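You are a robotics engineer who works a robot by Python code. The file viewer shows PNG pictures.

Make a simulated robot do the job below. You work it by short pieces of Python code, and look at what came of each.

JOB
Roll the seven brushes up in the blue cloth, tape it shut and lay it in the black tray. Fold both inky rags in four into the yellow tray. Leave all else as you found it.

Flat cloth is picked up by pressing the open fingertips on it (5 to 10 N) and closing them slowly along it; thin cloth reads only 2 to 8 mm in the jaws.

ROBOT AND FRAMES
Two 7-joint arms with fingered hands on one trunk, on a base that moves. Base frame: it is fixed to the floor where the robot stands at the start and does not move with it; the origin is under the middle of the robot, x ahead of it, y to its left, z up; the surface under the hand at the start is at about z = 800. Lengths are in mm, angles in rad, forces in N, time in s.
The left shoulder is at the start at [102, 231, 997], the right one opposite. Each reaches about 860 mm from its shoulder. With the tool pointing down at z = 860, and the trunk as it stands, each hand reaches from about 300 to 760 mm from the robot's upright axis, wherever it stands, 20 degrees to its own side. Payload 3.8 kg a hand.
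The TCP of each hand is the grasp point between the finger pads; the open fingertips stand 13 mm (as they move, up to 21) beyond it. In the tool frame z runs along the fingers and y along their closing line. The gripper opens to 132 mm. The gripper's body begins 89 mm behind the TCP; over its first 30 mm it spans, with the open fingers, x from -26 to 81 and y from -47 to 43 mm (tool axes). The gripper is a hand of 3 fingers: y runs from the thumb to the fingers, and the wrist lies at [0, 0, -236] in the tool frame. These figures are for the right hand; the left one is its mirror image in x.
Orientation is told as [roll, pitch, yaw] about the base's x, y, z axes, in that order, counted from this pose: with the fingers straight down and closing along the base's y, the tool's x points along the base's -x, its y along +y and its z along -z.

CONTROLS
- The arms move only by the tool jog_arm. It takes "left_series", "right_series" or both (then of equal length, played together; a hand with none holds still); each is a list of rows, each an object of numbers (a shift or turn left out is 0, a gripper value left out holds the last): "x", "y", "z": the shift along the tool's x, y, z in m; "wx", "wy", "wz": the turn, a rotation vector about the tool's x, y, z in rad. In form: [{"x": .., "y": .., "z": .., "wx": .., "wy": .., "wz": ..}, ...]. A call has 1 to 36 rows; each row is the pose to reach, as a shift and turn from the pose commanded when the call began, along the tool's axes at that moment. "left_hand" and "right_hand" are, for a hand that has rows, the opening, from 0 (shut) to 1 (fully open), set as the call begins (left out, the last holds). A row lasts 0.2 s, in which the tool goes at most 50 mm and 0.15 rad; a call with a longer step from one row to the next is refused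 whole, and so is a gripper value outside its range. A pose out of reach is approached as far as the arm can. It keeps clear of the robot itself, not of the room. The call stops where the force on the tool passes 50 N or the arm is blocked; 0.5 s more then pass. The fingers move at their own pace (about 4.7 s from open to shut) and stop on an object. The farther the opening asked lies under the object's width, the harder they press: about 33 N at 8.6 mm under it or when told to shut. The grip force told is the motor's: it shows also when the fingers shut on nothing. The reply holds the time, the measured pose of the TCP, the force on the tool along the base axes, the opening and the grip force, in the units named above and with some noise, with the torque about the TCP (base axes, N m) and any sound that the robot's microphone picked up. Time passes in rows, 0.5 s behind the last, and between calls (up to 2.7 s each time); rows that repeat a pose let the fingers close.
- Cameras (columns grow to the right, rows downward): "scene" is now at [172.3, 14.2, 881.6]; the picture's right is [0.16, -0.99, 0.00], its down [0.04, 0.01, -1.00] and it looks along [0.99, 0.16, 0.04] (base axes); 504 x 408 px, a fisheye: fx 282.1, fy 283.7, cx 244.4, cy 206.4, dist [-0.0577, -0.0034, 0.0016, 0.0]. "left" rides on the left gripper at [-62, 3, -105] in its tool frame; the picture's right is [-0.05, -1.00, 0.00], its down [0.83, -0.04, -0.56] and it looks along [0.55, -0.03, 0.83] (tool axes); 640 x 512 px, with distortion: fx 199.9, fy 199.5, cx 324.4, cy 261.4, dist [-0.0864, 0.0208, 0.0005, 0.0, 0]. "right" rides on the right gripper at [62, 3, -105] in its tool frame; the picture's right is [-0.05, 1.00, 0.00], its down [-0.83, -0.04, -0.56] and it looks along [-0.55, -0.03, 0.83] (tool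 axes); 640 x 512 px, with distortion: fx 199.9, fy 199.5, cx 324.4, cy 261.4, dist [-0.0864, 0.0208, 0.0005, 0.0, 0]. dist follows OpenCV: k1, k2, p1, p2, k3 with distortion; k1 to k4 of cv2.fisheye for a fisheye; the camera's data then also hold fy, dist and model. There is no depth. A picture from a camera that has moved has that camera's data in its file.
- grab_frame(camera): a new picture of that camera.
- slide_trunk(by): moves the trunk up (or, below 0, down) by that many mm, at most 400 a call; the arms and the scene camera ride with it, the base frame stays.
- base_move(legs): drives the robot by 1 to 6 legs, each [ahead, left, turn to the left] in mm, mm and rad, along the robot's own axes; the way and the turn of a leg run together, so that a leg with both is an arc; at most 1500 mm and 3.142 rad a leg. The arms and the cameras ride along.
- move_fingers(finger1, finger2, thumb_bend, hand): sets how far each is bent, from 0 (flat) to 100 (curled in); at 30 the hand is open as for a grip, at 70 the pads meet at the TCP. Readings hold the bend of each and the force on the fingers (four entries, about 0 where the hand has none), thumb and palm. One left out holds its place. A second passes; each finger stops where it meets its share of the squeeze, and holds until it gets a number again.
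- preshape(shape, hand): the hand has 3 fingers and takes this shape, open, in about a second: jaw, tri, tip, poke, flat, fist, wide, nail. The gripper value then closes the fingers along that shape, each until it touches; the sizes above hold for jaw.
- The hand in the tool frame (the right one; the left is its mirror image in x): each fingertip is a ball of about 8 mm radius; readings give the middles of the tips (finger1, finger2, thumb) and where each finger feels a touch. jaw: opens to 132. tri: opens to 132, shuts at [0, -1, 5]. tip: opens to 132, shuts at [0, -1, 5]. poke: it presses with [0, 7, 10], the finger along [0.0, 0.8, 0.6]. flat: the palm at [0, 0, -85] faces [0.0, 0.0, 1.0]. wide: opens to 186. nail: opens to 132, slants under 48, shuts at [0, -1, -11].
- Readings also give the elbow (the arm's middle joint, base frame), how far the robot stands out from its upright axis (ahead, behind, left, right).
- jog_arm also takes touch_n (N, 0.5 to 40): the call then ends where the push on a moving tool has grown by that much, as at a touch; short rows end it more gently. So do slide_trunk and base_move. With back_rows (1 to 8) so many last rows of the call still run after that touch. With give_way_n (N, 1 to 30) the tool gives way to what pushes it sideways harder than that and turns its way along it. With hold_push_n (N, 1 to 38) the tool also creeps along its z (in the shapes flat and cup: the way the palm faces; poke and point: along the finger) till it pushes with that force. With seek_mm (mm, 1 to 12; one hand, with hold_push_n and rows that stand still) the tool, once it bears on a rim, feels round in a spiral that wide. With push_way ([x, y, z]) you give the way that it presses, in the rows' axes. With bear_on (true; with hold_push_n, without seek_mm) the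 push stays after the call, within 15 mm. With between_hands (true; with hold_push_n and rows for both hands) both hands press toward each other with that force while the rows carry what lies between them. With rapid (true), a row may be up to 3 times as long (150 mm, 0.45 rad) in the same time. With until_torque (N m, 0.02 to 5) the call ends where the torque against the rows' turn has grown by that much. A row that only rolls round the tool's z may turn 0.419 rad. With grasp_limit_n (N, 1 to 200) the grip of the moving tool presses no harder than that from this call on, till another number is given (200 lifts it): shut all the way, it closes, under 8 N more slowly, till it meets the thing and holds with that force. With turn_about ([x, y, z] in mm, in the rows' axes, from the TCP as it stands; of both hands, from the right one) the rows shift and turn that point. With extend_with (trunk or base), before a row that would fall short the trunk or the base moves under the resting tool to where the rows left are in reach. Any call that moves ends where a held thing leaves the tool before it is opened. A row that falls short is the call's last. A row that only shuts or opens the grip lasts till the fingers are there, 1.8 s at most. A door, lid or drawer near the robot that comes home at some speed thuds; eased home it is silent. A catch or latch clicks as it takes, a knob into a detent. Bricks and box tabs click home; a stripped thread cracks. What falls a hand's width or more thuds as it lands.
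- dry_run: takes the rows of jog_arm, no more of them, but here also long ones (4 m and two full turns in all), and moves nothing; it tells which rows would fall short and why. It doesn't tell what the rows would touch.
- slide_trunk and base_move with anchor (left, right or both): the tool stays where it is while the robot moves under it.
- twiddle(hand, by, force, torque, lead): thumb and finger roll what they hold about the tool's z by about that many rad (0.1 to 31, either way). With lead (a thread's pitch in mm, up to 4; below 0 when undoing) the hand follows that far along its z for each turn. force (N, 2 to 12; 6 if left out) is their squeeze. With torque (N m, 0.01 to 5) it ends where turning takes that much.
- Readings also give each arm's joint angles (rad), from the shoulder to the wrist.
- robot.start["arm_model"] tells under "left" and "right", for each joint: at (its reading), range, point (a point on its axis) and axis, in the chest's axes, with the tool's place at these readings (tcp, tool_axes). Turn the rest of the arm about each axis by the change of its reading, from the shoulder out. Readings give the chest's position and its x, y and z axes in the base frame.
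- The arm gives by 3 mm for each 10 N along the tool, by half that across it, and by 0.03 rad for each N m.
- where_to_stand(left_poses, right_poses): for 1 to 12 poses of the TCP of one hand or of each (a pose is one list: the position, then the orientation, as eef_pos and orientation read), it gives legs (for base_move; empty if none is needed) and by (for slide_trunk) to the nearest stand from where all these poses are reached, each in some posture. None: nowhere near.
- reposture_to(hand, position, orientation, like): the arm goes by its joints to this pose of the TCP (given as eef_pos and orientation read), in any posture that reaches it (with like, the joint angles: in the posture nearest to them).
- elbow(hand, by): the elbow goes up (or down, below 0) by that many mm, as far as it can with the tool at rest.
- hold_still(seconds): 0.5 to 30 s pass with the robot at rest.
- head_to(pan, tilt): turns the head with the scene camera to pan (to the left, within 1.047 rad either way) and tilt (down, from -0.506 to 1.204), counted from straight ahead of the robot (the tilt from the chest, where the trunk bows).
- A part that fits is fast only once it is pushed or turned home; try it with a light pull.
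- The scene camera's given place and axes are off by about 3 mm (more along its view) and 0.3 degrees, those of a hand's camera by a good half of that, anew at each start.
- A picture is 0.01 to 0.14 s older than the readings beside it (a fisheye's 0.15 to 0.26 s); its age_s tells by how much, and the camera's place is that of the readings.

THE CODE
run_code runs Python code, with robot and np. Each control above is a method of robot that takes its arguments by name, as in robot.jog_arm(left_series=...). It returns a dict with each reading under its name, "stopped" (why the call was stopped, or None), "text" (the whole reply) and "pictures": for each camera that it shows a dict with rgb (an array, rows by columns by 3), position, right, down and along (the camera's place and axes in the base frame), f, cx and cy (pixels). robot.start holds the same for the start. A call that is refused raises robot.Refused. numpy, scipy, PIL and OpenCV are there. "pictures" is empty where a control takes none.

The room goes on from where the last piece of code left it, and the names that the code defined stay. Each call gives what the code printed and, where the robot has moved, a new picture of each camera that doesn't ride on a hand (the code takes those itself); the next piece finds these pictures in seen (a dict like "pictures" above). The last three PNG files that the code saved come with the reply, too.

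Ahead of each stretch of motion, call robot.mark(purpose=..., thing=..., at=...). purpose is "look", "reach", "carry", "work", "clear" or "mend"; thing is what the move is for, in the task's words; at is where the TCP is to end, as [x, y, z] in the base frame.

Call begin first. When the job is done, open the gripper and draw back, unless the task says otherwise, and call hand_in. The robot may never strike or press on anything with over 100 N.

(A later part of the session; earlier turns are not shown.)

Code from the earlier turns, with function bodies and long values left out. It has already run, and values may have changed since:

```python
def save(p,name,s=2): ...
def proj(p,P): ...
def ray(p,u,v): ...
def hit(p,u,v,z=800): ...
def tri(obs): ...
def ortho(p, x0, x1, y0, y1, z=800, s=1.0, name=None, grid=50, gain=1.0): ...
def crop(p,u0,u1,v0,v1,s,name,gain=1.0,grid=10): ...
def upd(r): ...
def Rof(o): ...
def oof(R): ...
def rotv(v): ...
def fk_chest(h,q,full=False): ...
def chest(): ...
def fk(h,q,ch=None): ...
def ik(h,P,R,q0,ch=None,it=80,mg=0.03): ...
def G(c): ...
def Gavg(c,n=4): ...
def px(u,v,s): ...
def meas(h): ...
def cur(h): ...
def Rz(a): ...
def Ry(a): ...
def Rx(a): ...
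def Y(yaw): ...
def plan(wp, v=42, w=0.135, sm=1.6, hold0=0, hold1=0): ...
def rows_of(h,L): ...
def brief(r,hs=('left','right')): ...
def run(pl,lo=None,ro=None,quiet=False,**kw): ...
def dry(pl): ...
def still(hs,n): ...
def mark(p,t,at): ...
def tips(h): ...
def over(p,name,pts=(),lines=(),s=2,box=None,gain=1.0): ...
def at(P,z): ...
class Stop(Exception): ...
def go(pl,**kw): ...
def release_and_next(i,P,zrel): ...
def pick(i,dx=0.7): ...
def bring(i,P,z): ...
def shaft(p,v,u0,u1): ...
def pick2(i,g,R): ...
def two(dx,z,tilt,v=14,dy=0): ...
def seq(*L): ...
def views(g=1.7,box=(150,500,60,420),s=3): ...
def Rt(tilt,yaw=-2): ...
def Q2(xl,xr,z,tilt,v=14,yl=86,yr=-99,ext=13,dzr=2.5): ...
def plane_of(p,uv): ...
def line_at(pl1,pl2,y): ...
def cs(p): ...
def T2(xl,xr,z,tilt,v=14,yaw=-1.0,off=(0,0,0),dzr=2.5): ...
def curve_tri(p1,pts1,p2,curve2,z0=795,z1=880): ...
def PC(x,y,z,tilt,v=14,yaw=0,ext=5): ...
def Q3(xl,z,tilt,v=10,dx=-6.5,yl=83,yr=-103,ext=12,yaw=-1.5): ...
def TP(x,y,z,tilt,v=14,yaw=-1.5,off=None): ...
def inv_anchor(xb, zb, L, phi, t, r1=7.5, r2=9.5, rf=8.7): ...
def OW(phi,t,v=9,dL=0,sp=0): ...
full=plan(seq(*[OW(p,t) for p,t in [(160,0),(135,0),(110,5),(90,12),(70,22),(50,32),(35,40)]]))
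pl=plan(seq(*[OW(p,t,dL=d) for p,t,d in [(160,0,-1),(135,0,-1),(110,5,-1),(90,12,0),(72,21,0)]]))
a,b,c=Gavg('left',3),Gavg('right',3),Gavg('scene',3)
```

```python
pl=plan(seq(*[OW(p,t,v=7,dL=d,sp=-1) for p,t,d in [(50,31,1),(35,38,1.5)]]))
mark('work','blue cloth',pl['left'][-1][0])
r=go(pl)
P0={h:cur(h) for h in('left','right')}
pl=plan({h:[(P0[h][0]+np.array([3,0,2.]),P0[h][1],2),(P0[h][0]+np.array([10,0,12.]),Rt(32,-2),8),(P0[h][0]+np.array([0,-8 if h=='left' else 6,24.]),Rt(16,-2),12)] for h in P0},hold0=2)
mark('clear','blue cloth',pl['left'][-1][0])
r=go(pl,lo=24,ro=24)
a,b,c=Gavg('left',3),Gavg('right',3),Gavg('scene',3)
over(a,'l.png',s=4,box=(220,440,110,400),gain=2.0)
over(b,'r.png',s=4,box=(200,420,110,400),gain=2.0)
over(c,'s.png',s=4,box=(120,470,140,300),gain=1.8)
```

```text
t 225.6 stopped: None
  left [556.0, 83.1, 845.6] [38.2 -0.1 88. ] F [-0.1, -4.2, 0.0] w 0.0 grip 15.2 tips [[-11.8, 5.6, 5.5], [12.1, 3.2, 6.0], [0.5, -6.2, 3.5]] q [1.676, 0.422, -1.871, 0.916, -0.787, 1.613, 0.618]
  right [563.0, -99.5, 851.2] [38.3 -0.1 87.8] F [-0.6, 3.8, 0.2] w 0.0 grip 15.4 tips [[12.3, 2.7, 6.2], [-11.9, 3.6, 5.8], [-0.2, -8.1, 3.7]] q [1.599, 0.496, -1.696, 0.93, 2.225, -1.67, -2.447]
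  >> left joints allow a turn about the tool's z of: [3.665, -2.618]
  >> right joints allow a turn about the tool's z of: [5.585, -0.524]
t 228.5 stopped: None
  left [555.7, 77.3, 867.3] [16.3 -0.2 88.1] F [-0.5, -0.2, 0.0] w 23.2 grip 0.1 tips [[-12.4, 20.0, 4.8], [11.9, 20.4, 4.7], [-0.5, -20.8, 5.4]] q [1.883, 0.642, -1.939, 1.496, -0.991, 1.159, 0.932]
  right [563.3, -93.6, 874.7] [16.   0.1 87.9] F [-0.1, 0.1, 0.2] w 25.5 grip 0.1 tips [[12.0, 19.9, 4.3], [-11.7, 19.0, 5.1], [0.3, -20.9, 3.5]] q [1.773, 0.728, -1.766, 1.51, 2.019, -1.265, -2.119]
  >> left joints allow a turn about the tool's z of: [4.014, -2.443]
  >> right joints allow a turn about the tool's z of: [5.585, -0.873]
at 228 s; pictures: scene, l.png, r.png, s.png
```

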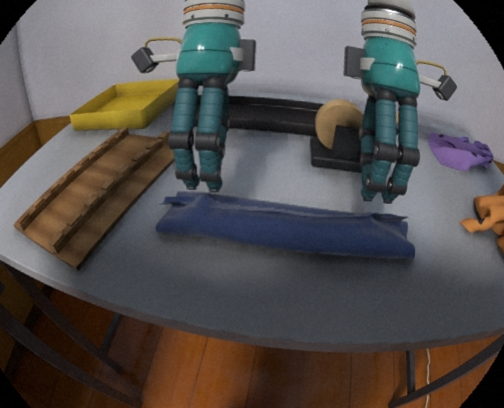

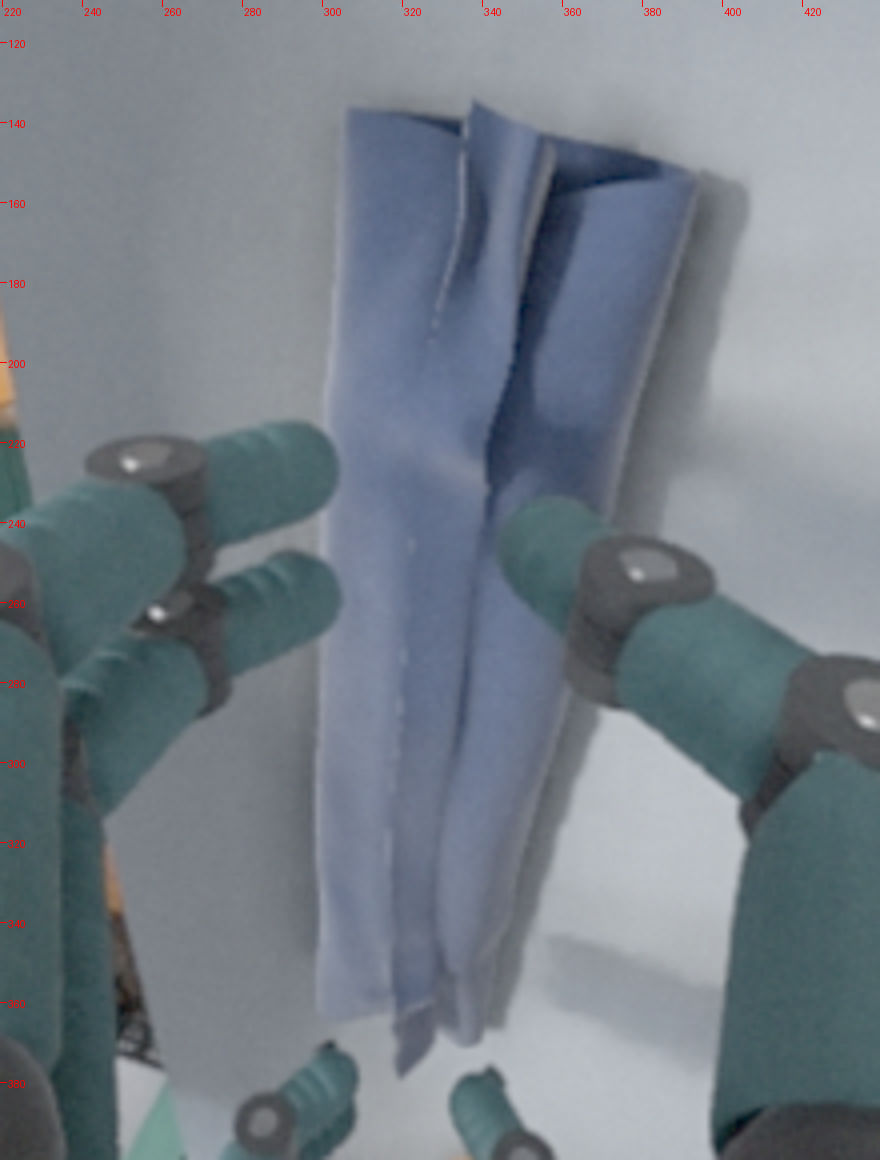

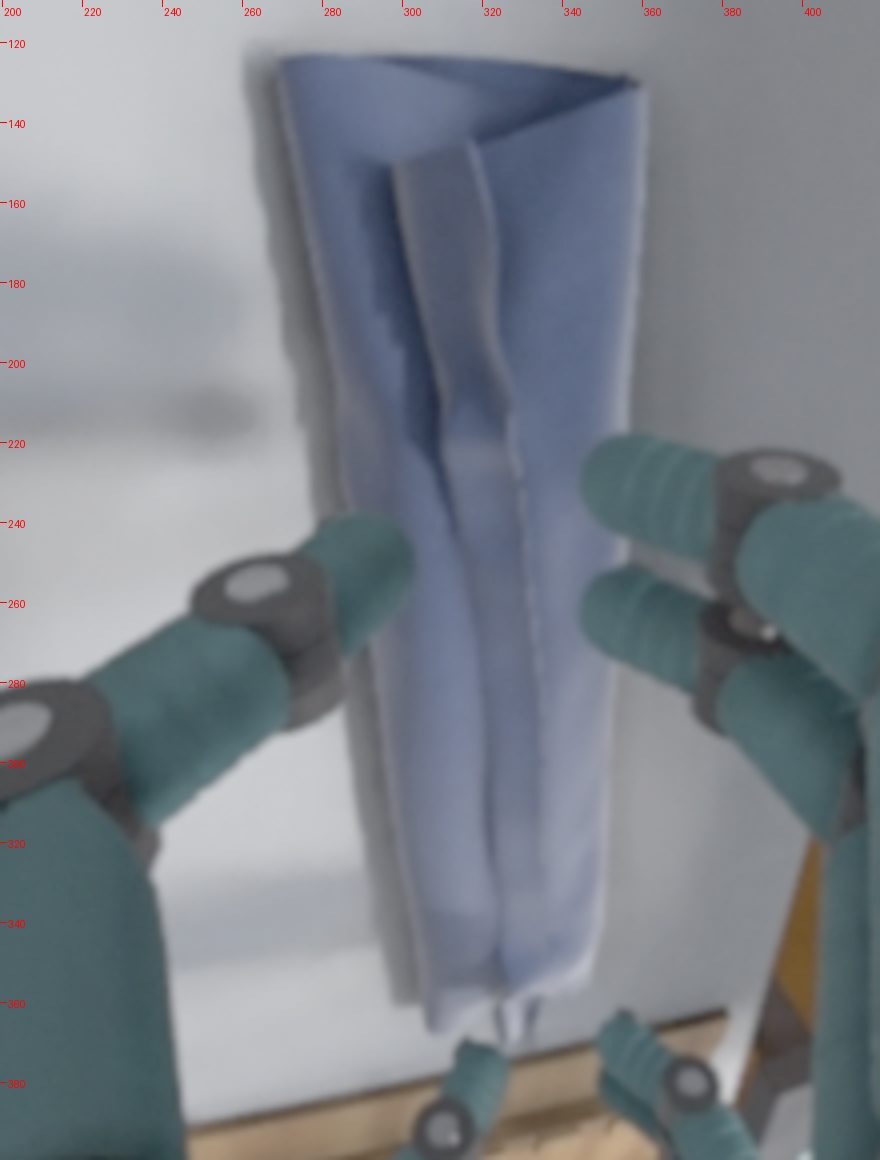

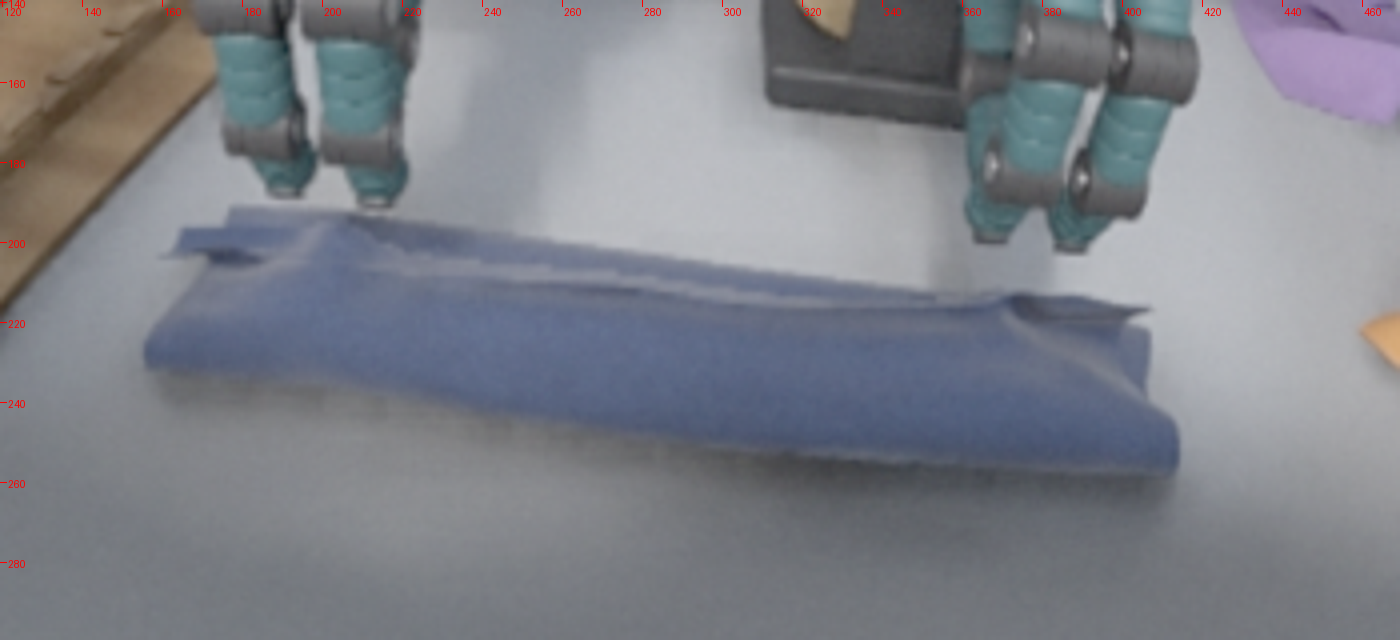

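```python
ortho(a,480,620,-120,160,z=818,s=4.5,name='l.png',grid=20,gain=1.8)
ortho(b,480,620,-190,90,z=821,s=4.5,name='r.png',grid=20,gain=1.8)
ortho(cs(c),480,620,-190,160,z=818,s=3.6,name='s.png',grid=20,gain=1.8)
```

```text
at 228 s; pictures: l.png, r.png, s.png
```

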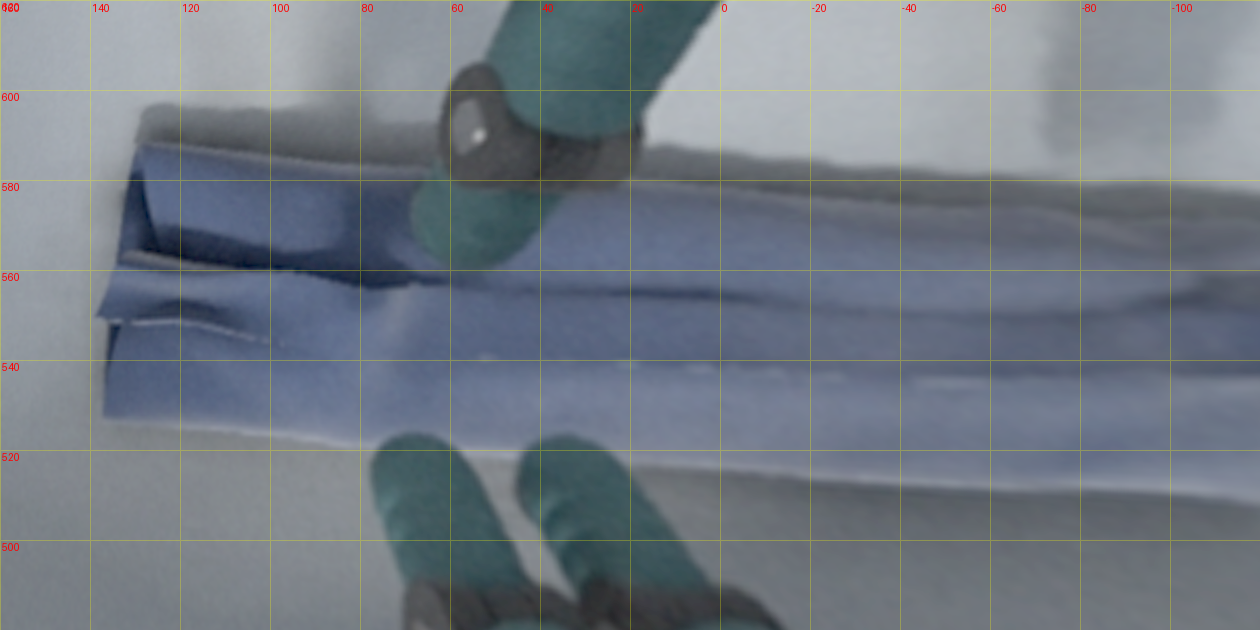

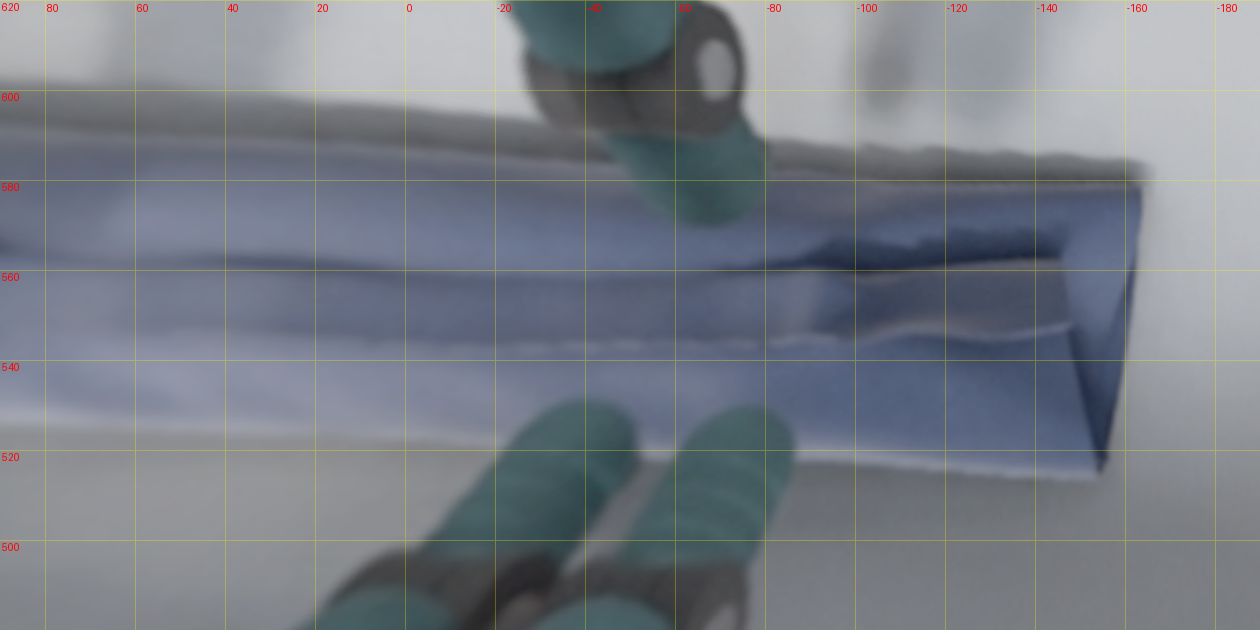

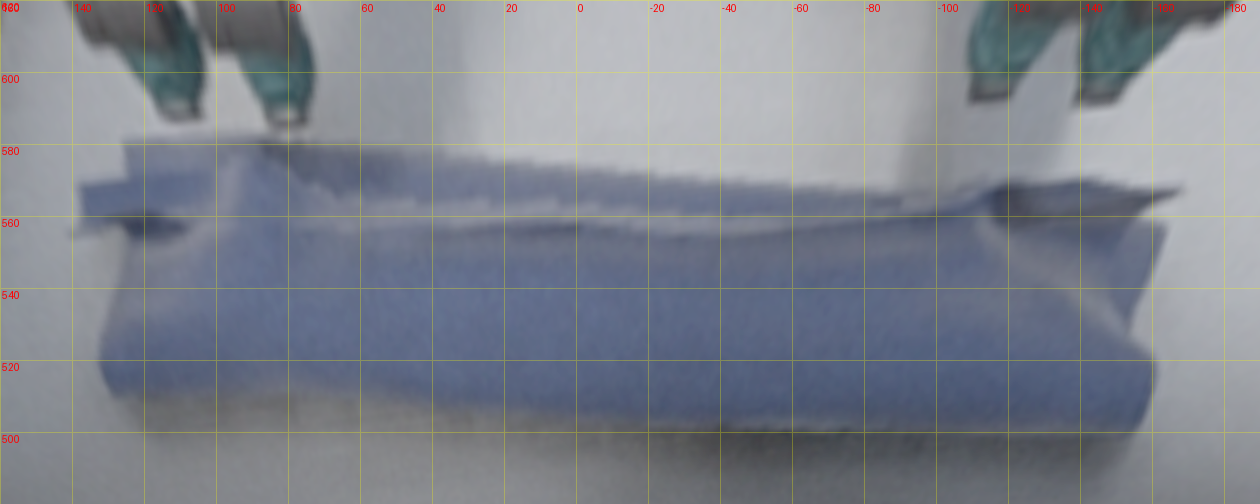

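```python
a0,b0,c0=a,b,c
FO=(0,20.0,4.8)
pl=plan({'left':[TP(522,12,850,-12,18,yaw=-3,off=FO)],'right':[TP(526,-98,854,-12,18,yaw=-3,off=FO)]})
dry(pl)
mark('reach','blue cloth',pl['left'][-1][0])
r=go(pl)
a,b,c=Gavg('left',4),Gavg('right',4),Gavg('scene',4)
crop(a,260,400,70,400,4,'l.png',gain=1.8)
crop(b,240,400,110,400,4,'r.png',gain=1.8)
over(c,'s.png',s=4,box=(120,470,140,300),gain=1.8)
```

```text
dry 6 rows: every row is in reach
left fingertips at the last pose, as now bent (base frame): [[523.0, 24.0, 850.0], [522.0, 0.0, 850.0], [563.0, 9.0, 859.0]]
right fingertips at the last pose, as now bent (base frame): [[525.0, -111.0, 851.0], [526.0, -87.0, 851.0], [565.0, -101.0, 860.0]]
t 230.2 stopped: None
  left [540.5, 10.8, 859.2] [-12.1   0.   87. ] F [-0.8, 0.3, 0.0] w 23.2 grip 0.0 tips [[-12.4, 20.0, 4.8], [11.9, 20.4, 4.7], [-0.5, -20.8, 5.4]] q [2.142, 0.463, -2.136, 1.894, -1.618, 0.723, 1.775]
  right [544.0, -99.8, 859.6] [-11.9   0.3  87.1] F [0.2, 0.1, 0.0] w 25.6 grip 0.0 tips [[12.0, 19.9, 4.3], [-11.7, 19.0, 5.1], [0.3, -20.9, 3.5]] q [1.897, 0.808, -1.95, 2.046, 1.319, -0.972, -1.388]
  >> left joints allow a turn about the tool's z of: [4.712, -1.222]
  >> right joints allow a turn about the tool's z of: [4.538, -1.745]
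at 230 s; pictures: scene, l.png, r.png, s.png
```

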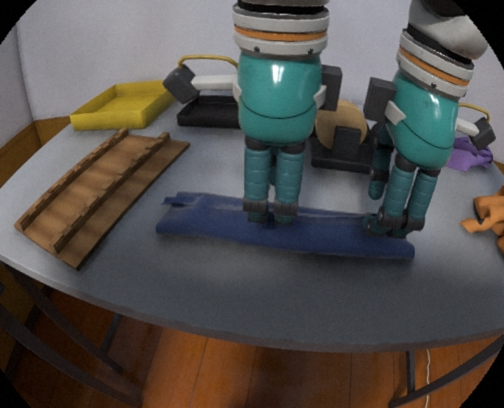

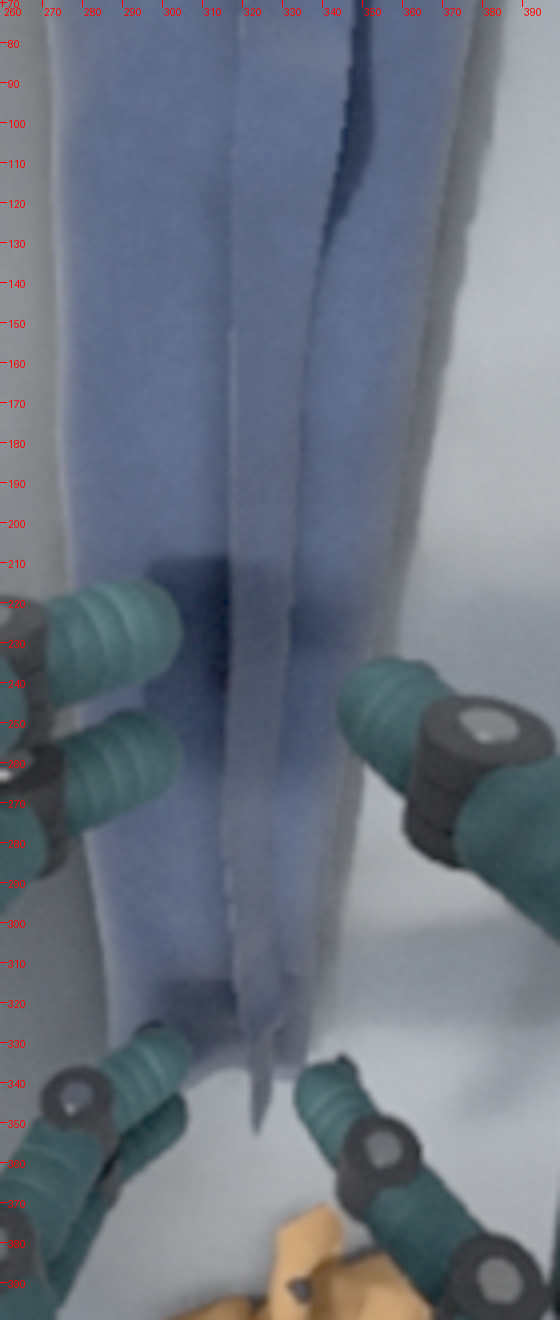

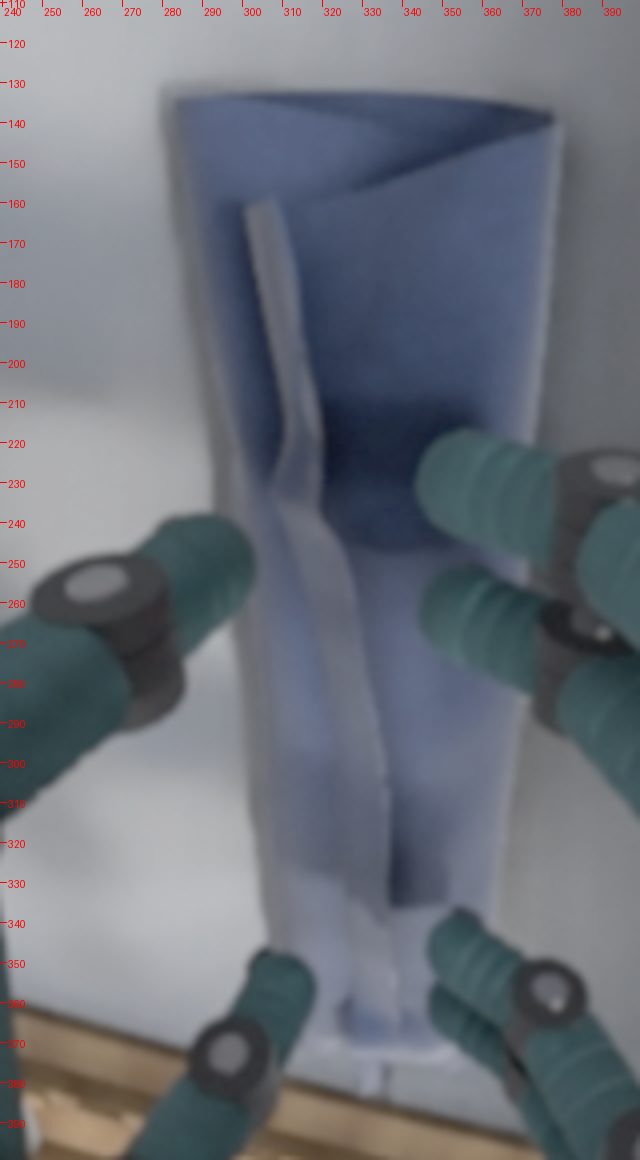

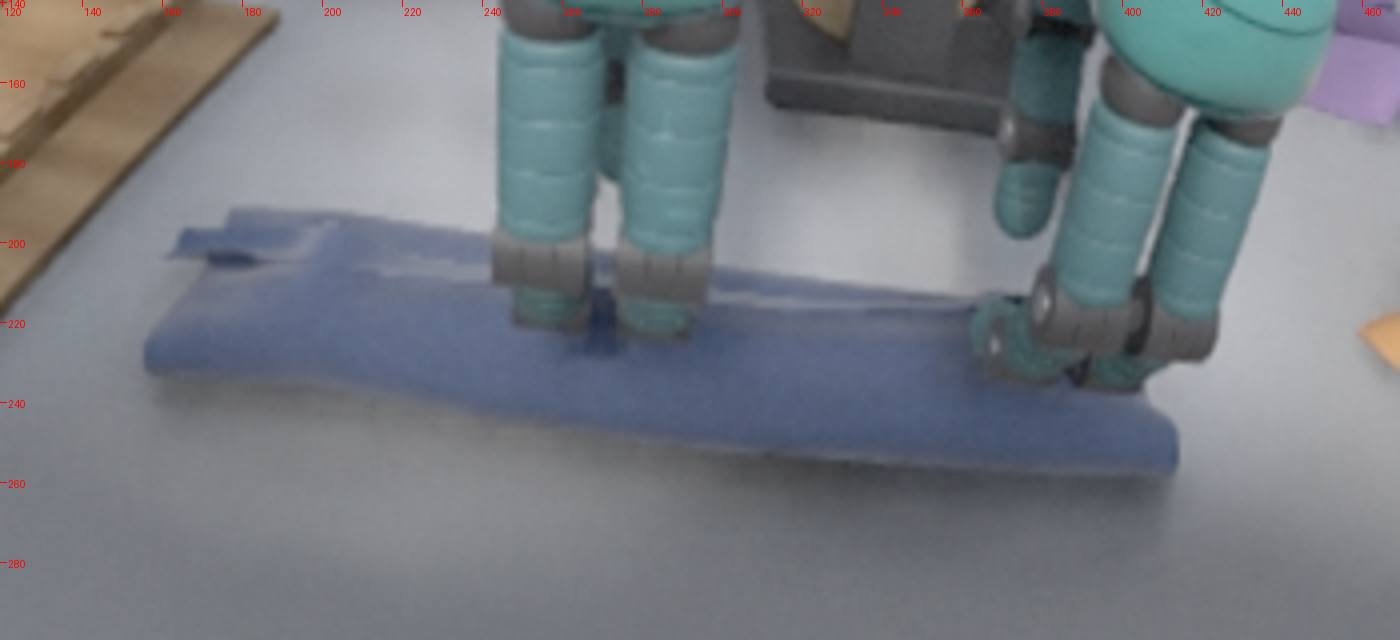

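```python
np.set_printoptions(suppress=True)
AE=[(317.3,160),(317.3,200),(316.3,240),(315.3,280),(317.5,305)]
AE0=[(335.5,145),(334,170),(327.5,195),(322.3,245),(320.3,275),(318,305),(317,340),(318,365)]
AF=[(337,150),(333,200),(331,240),(328,280)]
AF0=[(348,195),(341,225),(339,255),(336,285),(331,310),(329,340)]
print('L edge',curve_tri(a,AE,a0,AE0)); print('L fold',curve_tri(a,AF,a0,AF0))
BE=[(312,172),(316.5,197),(320,220),(320,237),(326,250),(330,275),(336,300),(337,325)]
BE0=[(317,145),(323.5,168),(323,195),(327,212),(329.5,232),(332,260),(335,290),(335,320)]
BF=[(302,165),(308,200),(311,218),(308,233),(315,255),(320,280),(324,310)]
BF0=[(297,151),(303,180),(310,210),(310,225),(316,250),(320,280),(321,305),(323,330)]
print('R edge',curve_tri(b,BE,b0,BE0)); print('R fold',curve_tri(b,BF,b0,BF0))
print('L rear',curve_tri(a,[(273.5,150),(276.5,205),(283,295)],a0,[(303,170),(301,215),(299.5,280),(298.5,340)]))
print('L front',curve_tri(a,[(366,130),(355,200),(341,280)],a0,[(385,185),(373,230),(359,290),(348,330),(340,360)]))
print('R rear',curve_tri(b,[(379,150),(374,205),(369,290),(364,330)],b0,[(361,135),(357,205),(355,250),(352,300),(349,345)]))
print('R front',curve_tri(b,[(284,140),(291,190),(297,228),(303,300)],b0,[(270,130),(279,180),(286,230),(293,275),(302,330)]))
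```

```text
L edge [[543.3  57.1 828.    0.2]
 [542.6  32.2 829.5   0.1]
 [541.2   1.9 829.8   0. ]
 [539.6 -37.9 828.5   0. ]
 [540.3 -65.4 832.2   0.2]]
L fold [[557.1  62.2 823.    0. ]
 [556.1  28.4 819.5   0.1]
 [554.5  -3.4 822.5   0.1]
 [552.6 -45.6 821.8   0.1]]
R edge [[ 551.2 -141.7  840.     0.1]
 [ 550.5 -126.4  839.2    0.1]
 [ 550.3 -110.4  838.     0.1]
 [ 550.4  -99.9  842.8    0.1]
 [ 548.5  -86.7  837.8    0.1]
 [ 548.   -62.3  836.     0.1]
 [ 546.1  -29.7  831.     0.1]
 [ 547.4    5.4  831.2    0.1]]
R fold [[ 562.8 -144.2  822.     0.1]
 [ 561.3 -120.5  824.2    0.1]
 [ 560.3 -107.5  826.2    0.1]
 [ 562.   -98.5  833.2    0. ]
 [ 560.5  -76.7  829.     0.2]
 [ 559.5  -50.2  828.2    0.2]
 [ 560.5   -9.7  826.2    0.1]]
L rear [[517.2  62.2 810.5   0. ]
 [514.7  24.7 810.5   0.1]
 [509.3 -65.2 812.2   0.1]]
L front [[582.5  73.7 806.5   0.1]
 [579.3  22.3 804.    0.1]
 [572.7 -67.4 799.2   0.1]]
R rear [[ 512.1 -149.   816.8    0.3]
 [ 514.6 -113.   816.8    0.1]
 [ 516.7  -27.1  811.5    0.2]
 [ 520.7   32.4  813.2    0.1]]
R front [[ 577.9 -160.7  809.     0.3]
 [ 578.5 -125.4  811.     0.2]
 [ 580.2  -91.8  808.8    0.2]
 [ 584.6  -13.7  818.5    0.2]]
at 230 s; pictures: none, as the robot has not moved
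```

```python
L=[(525,836),(535,835),(541,836.8),(557,836),(569,834),(578,826),(586,827),(586,846)]
Rr=[(531,840),(542,839.3),(548,840),(562,839.7),(573,837.7),(582,829.5),(590,831),(590,850)]
pl=plan({'left':[TP(x,12,z,-12,7 if i<7 else 12,yaw=-3,off=FO) for i,(x,z) in enumerate(L)],'right':[TP(x,-98,z,-12,7 if i<7 else 12,yaw=-3,off=FO) for i,(x,z) in enumerate(Rr)]},sm=1.2)
mark('work','blue cloth',pl['left'][-1][0])
r=go(pl)
a,b,c=Gavg('left',4),Gavg('right',4),Gavg('scene',4)
crop(a,120,380,20,400,3,'l.png',gain=1.8)
crop(b,280,500,110,400,4,'r.png',gain=1.8)
over(c,'s.png',s=4,box=(120,470,140,300),gain=1.8)
```

```text
t 233.7 stopped: None
  left [604.7, 10.6, 855.3] [-12.    0.1  86.8] F [-0.5, -0.1, -0.6] w 23.2 grip 0.1 tips [[-12.4, 20.0, 4.8], [11.9, 20.4, 4.7], [-0.5, -20.8, 5.4]] q [2.054, 0.476, -2.096, 1.66, -1.478, 0.768, 1.48]
  right [608.1, -99.5, 859.3] [-11.9   0.   86.8] F [0.0, 0.0, 0.0] w 25.6 grip 0.1 tips [[12.0, 19.9, 4.3], [-11.7, 19.0, 5.1], [0.3, -20.9, 3.5]] q [1.881, 0.777, -1.932, 1.808, 1.454, -0.941, -1.623]
  >> left joints allow a turn about the tool's z of: [4.363, -1.571]
  >> right joints allow a turn about the tool's z of: [4.712, -1.396]
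at 234 s; pictures: scene, l.png, r.png, s.png
```

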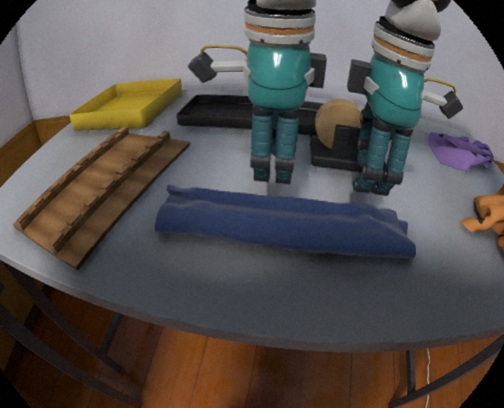

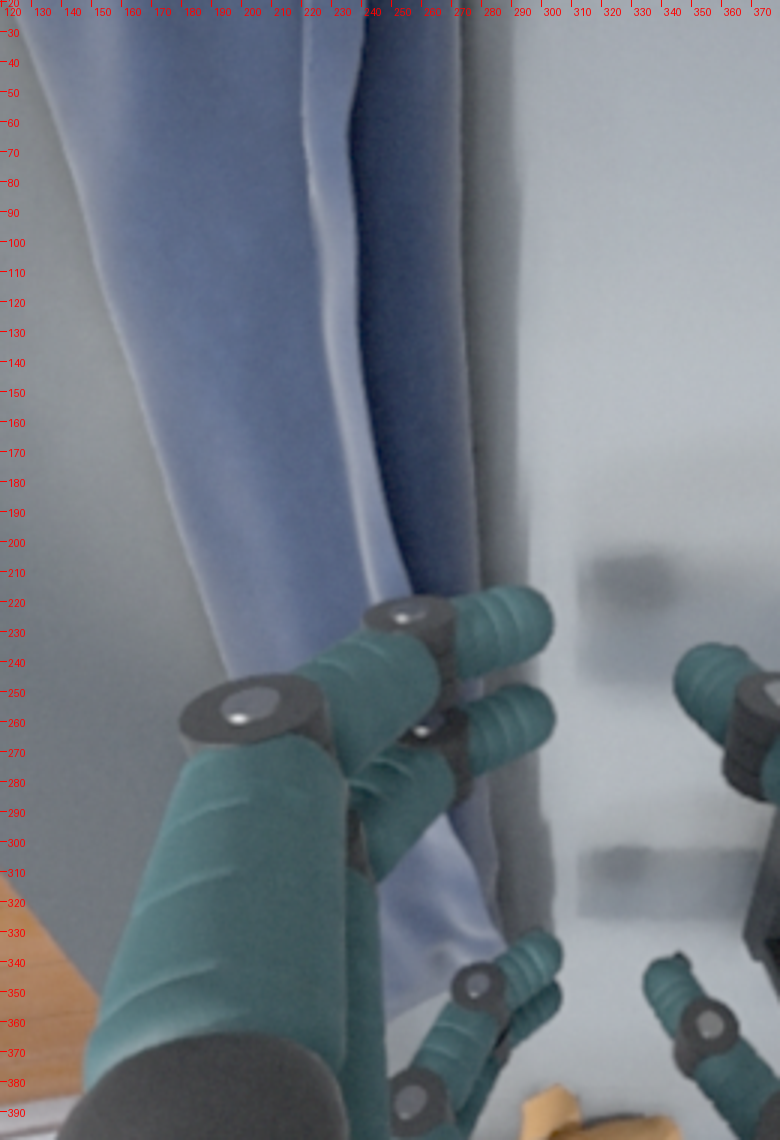

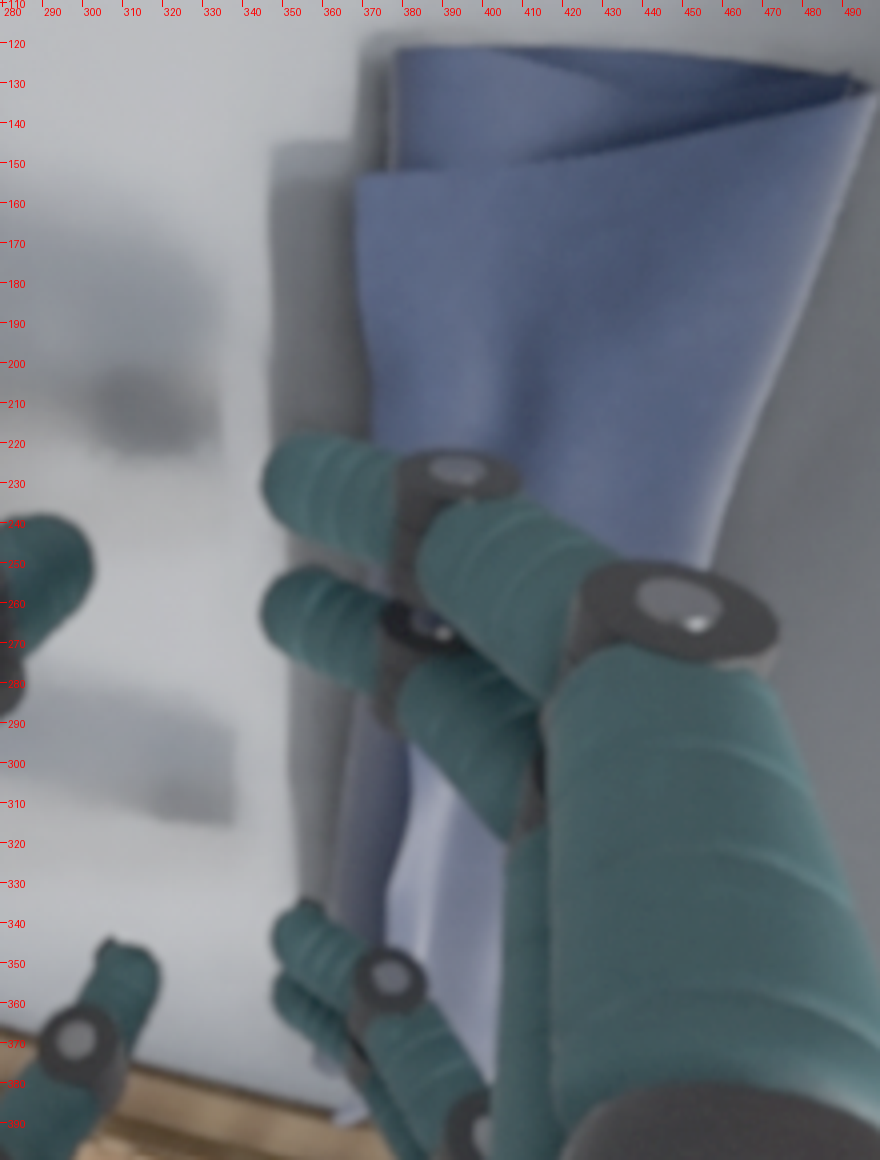

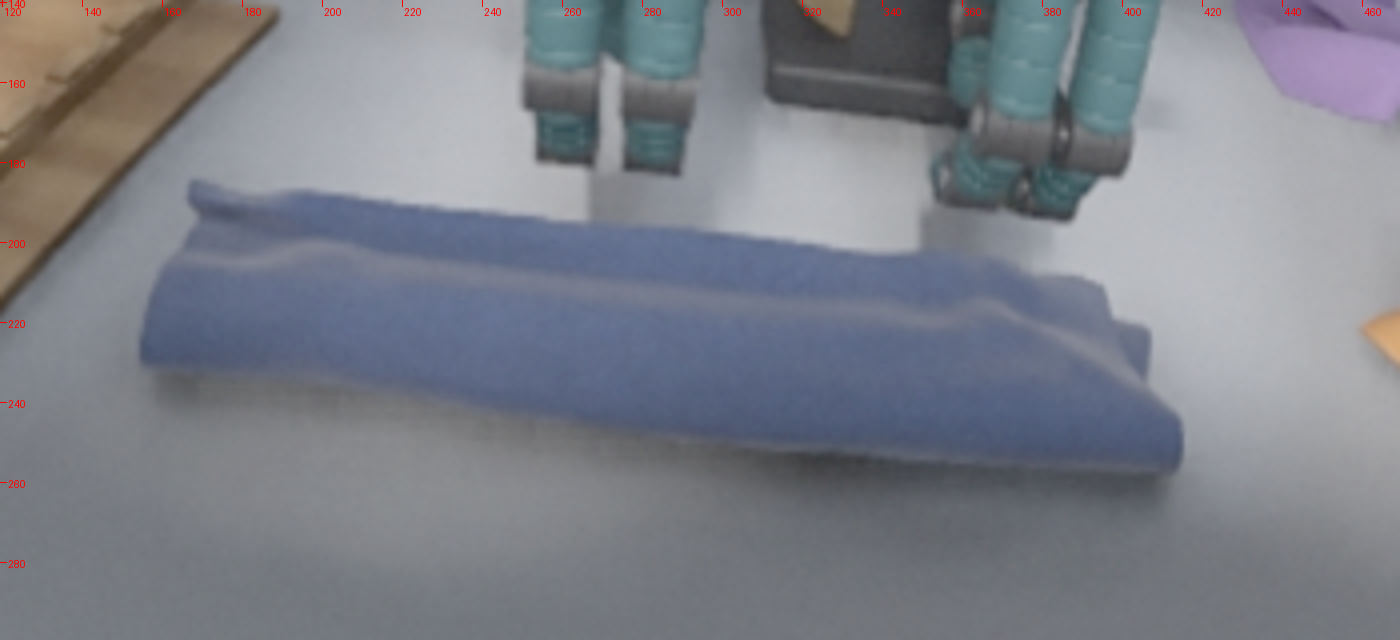

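```python
over(b,'r.png',s=2,gain=1.5)
crop(b,0,260,130,400,4,'l.png',gain=1.5)
crop(c,305,430,85,185,9,'s.png',gain=1.6)
print(b['position'])
```

```text
[ 579.5 -159.7  961.5]
at 234 s; pictures: r.png, l.png, s.png
```

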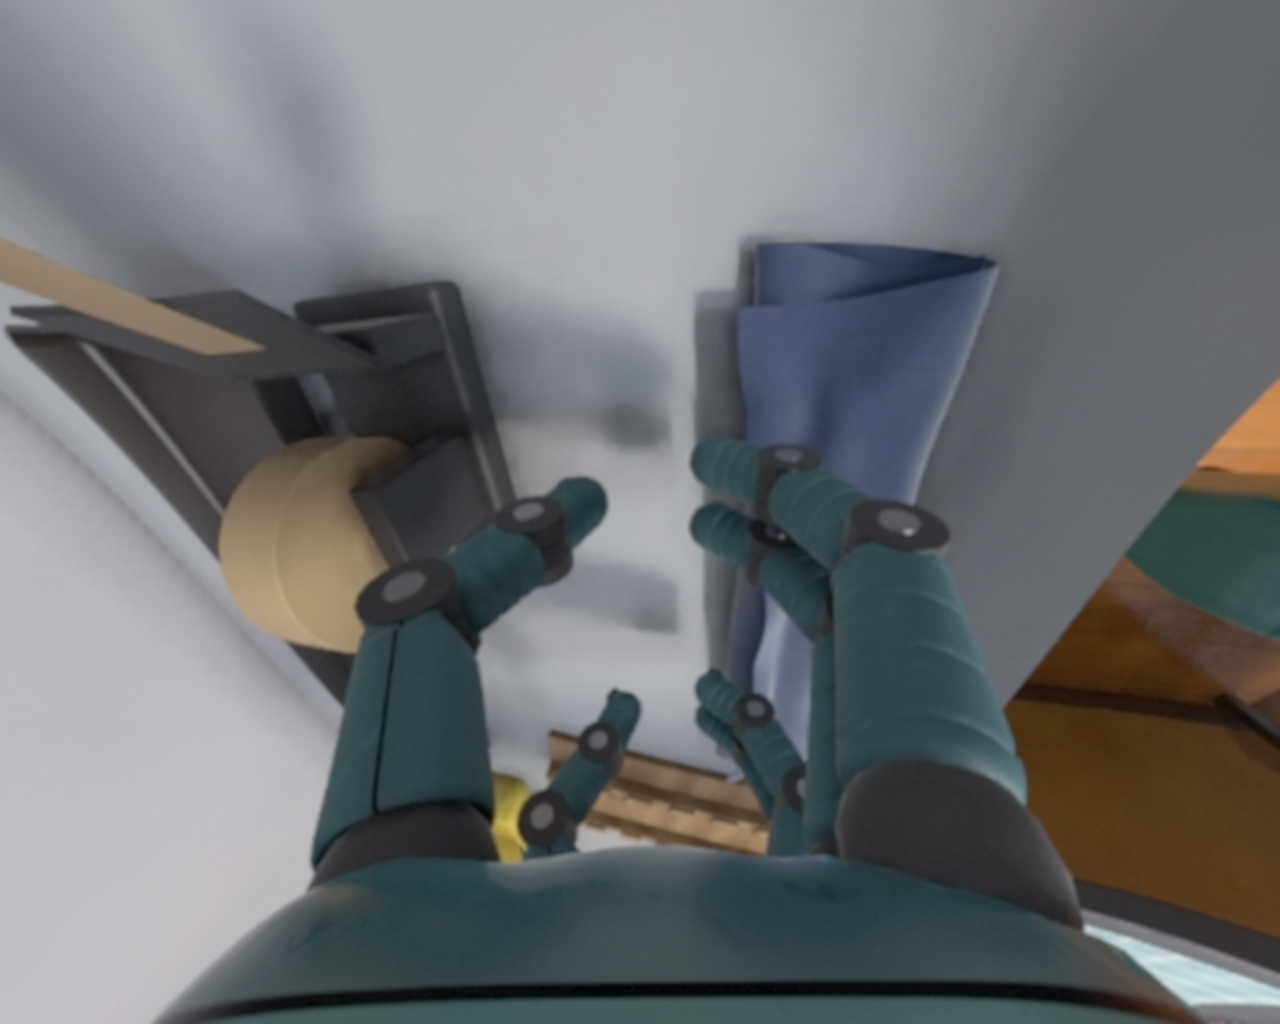

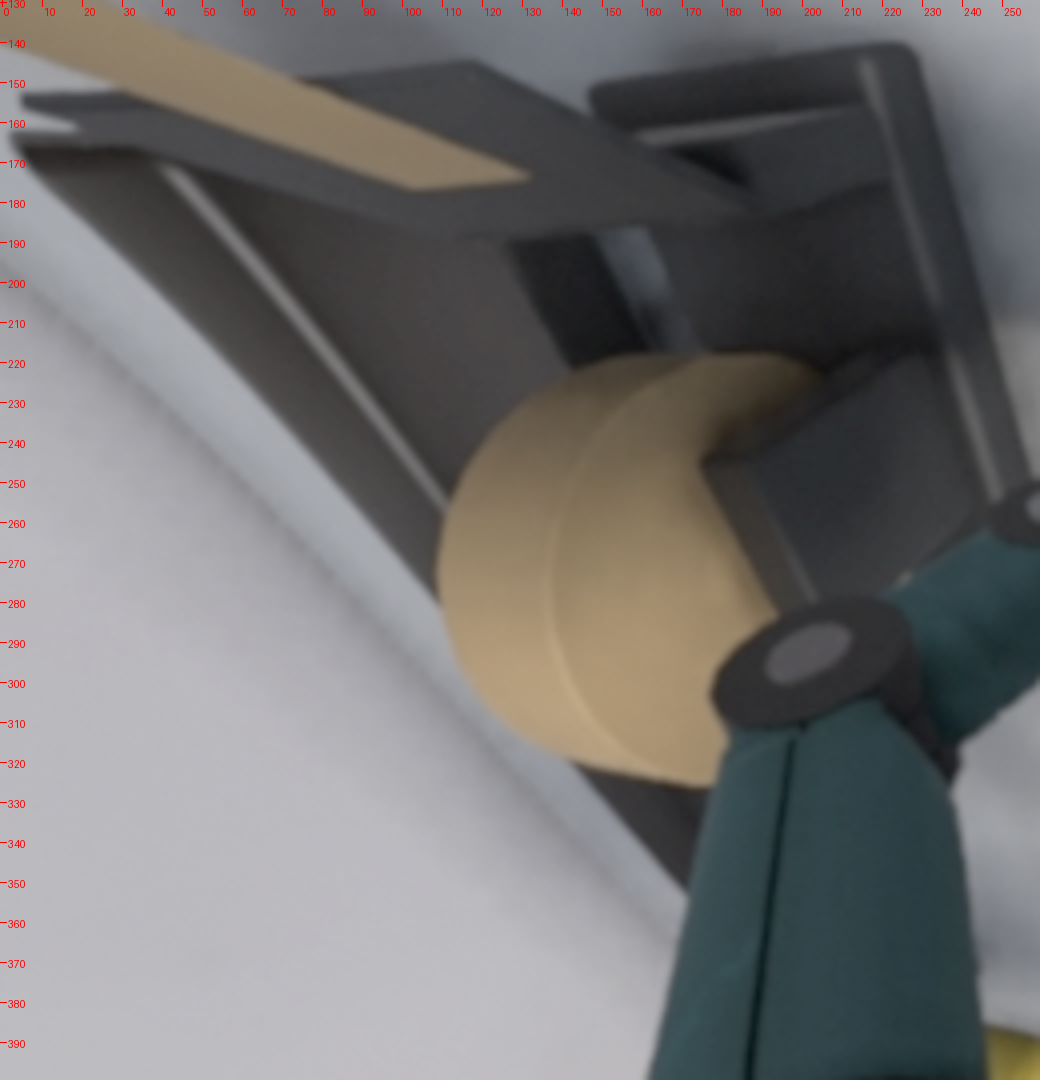

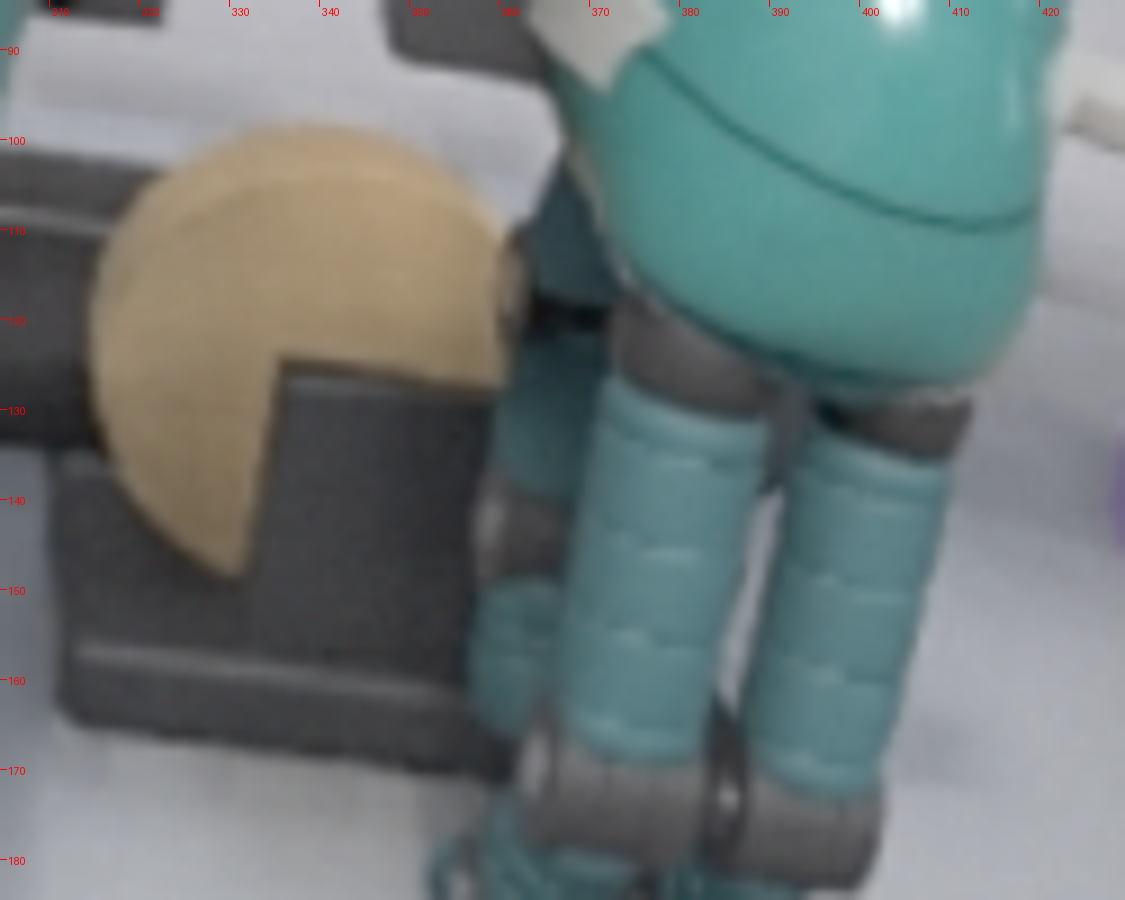

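```python
pl=plan({'left':[TP(578,20,858,-12,14,yaw=-3,off=FO),TP(552,44,855,-12,14,yaw=-3,off=FO),TP(547,46,836.5,-12,8,yaw=-3,off=FO)],
         'right':[TP(582,-92,861,-12,14,yaw=-3,off=FO),TP(555,-68,858,-12,14,yaw=-3,off=FO),TP(550,-66,840,-12,8,yaw=-3,off=FO)]},sm=1.4)
mark('reach','blue cloth',pl['left'][-1][0])
r=go(pl,quiet=True)
r=run(still(['left','right'],3),hold_push_n=2.5)
print(tips('left').round(1),tips('right').round(1))
a,b,c=Gavg('left',3),Gavg('right',3),Gavg('scene',3)
crop(a,220,420,70,400,3,'l.png',gain=1.8)
crop(b,230,430,70,400,3,'r.png',gain=1.8)
over(c,'s.png',s=4,box=(120,470,140,300),gain=1.8)
```

```text
t 236.4 stopped: None
  left [566.6, 44.1, 843.8] [-12.    0.1  86.9] F [-0.5, 0.0, 0.1] w 23.2 grip 0.1 tips [[-12.4, 20.0, 4.8], [11.9, 20.4, 4.7], [-0.5, -20.8, 5.4]] q [2.082, 0.532, -2.178, 1.855, -1.641, 0.693, 1.677]
  right [569.1, -67.0, 847.1] [-11.9  -0.1  86.8] F [0.0, -0.2, 0.1] w 25.6 grip 0.0 tips [[12.0, 19.9, 4.3], [-11.7, 19.0, 5.1], [0.3, -20.9, 3.5]] q [1.873, 0.696, -1.925, 1.888, 1.368, -0.963, -1.433]
  >> left_mean force: [-0.65, -0.03, 0.04]
  >> right_mean force: [0.01, 0.02, 0.04]
  >> left joints allow a turn about the tool's z of: [4.538, -1.396]
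  >> right joints allow a turn about the tool's z of: [5.061, -1.571]
[[548.7  57.5 834.9]
 [547.   33.2 835. ]
 [588.1  43.4 842.8]] [[549.9 -77.9 838.8]
 [552.2 -54.3 838.2]
 [590.2 -68.5 848. ]]
at 236 s; pictures: scene, l.png, r.png, s.png
```

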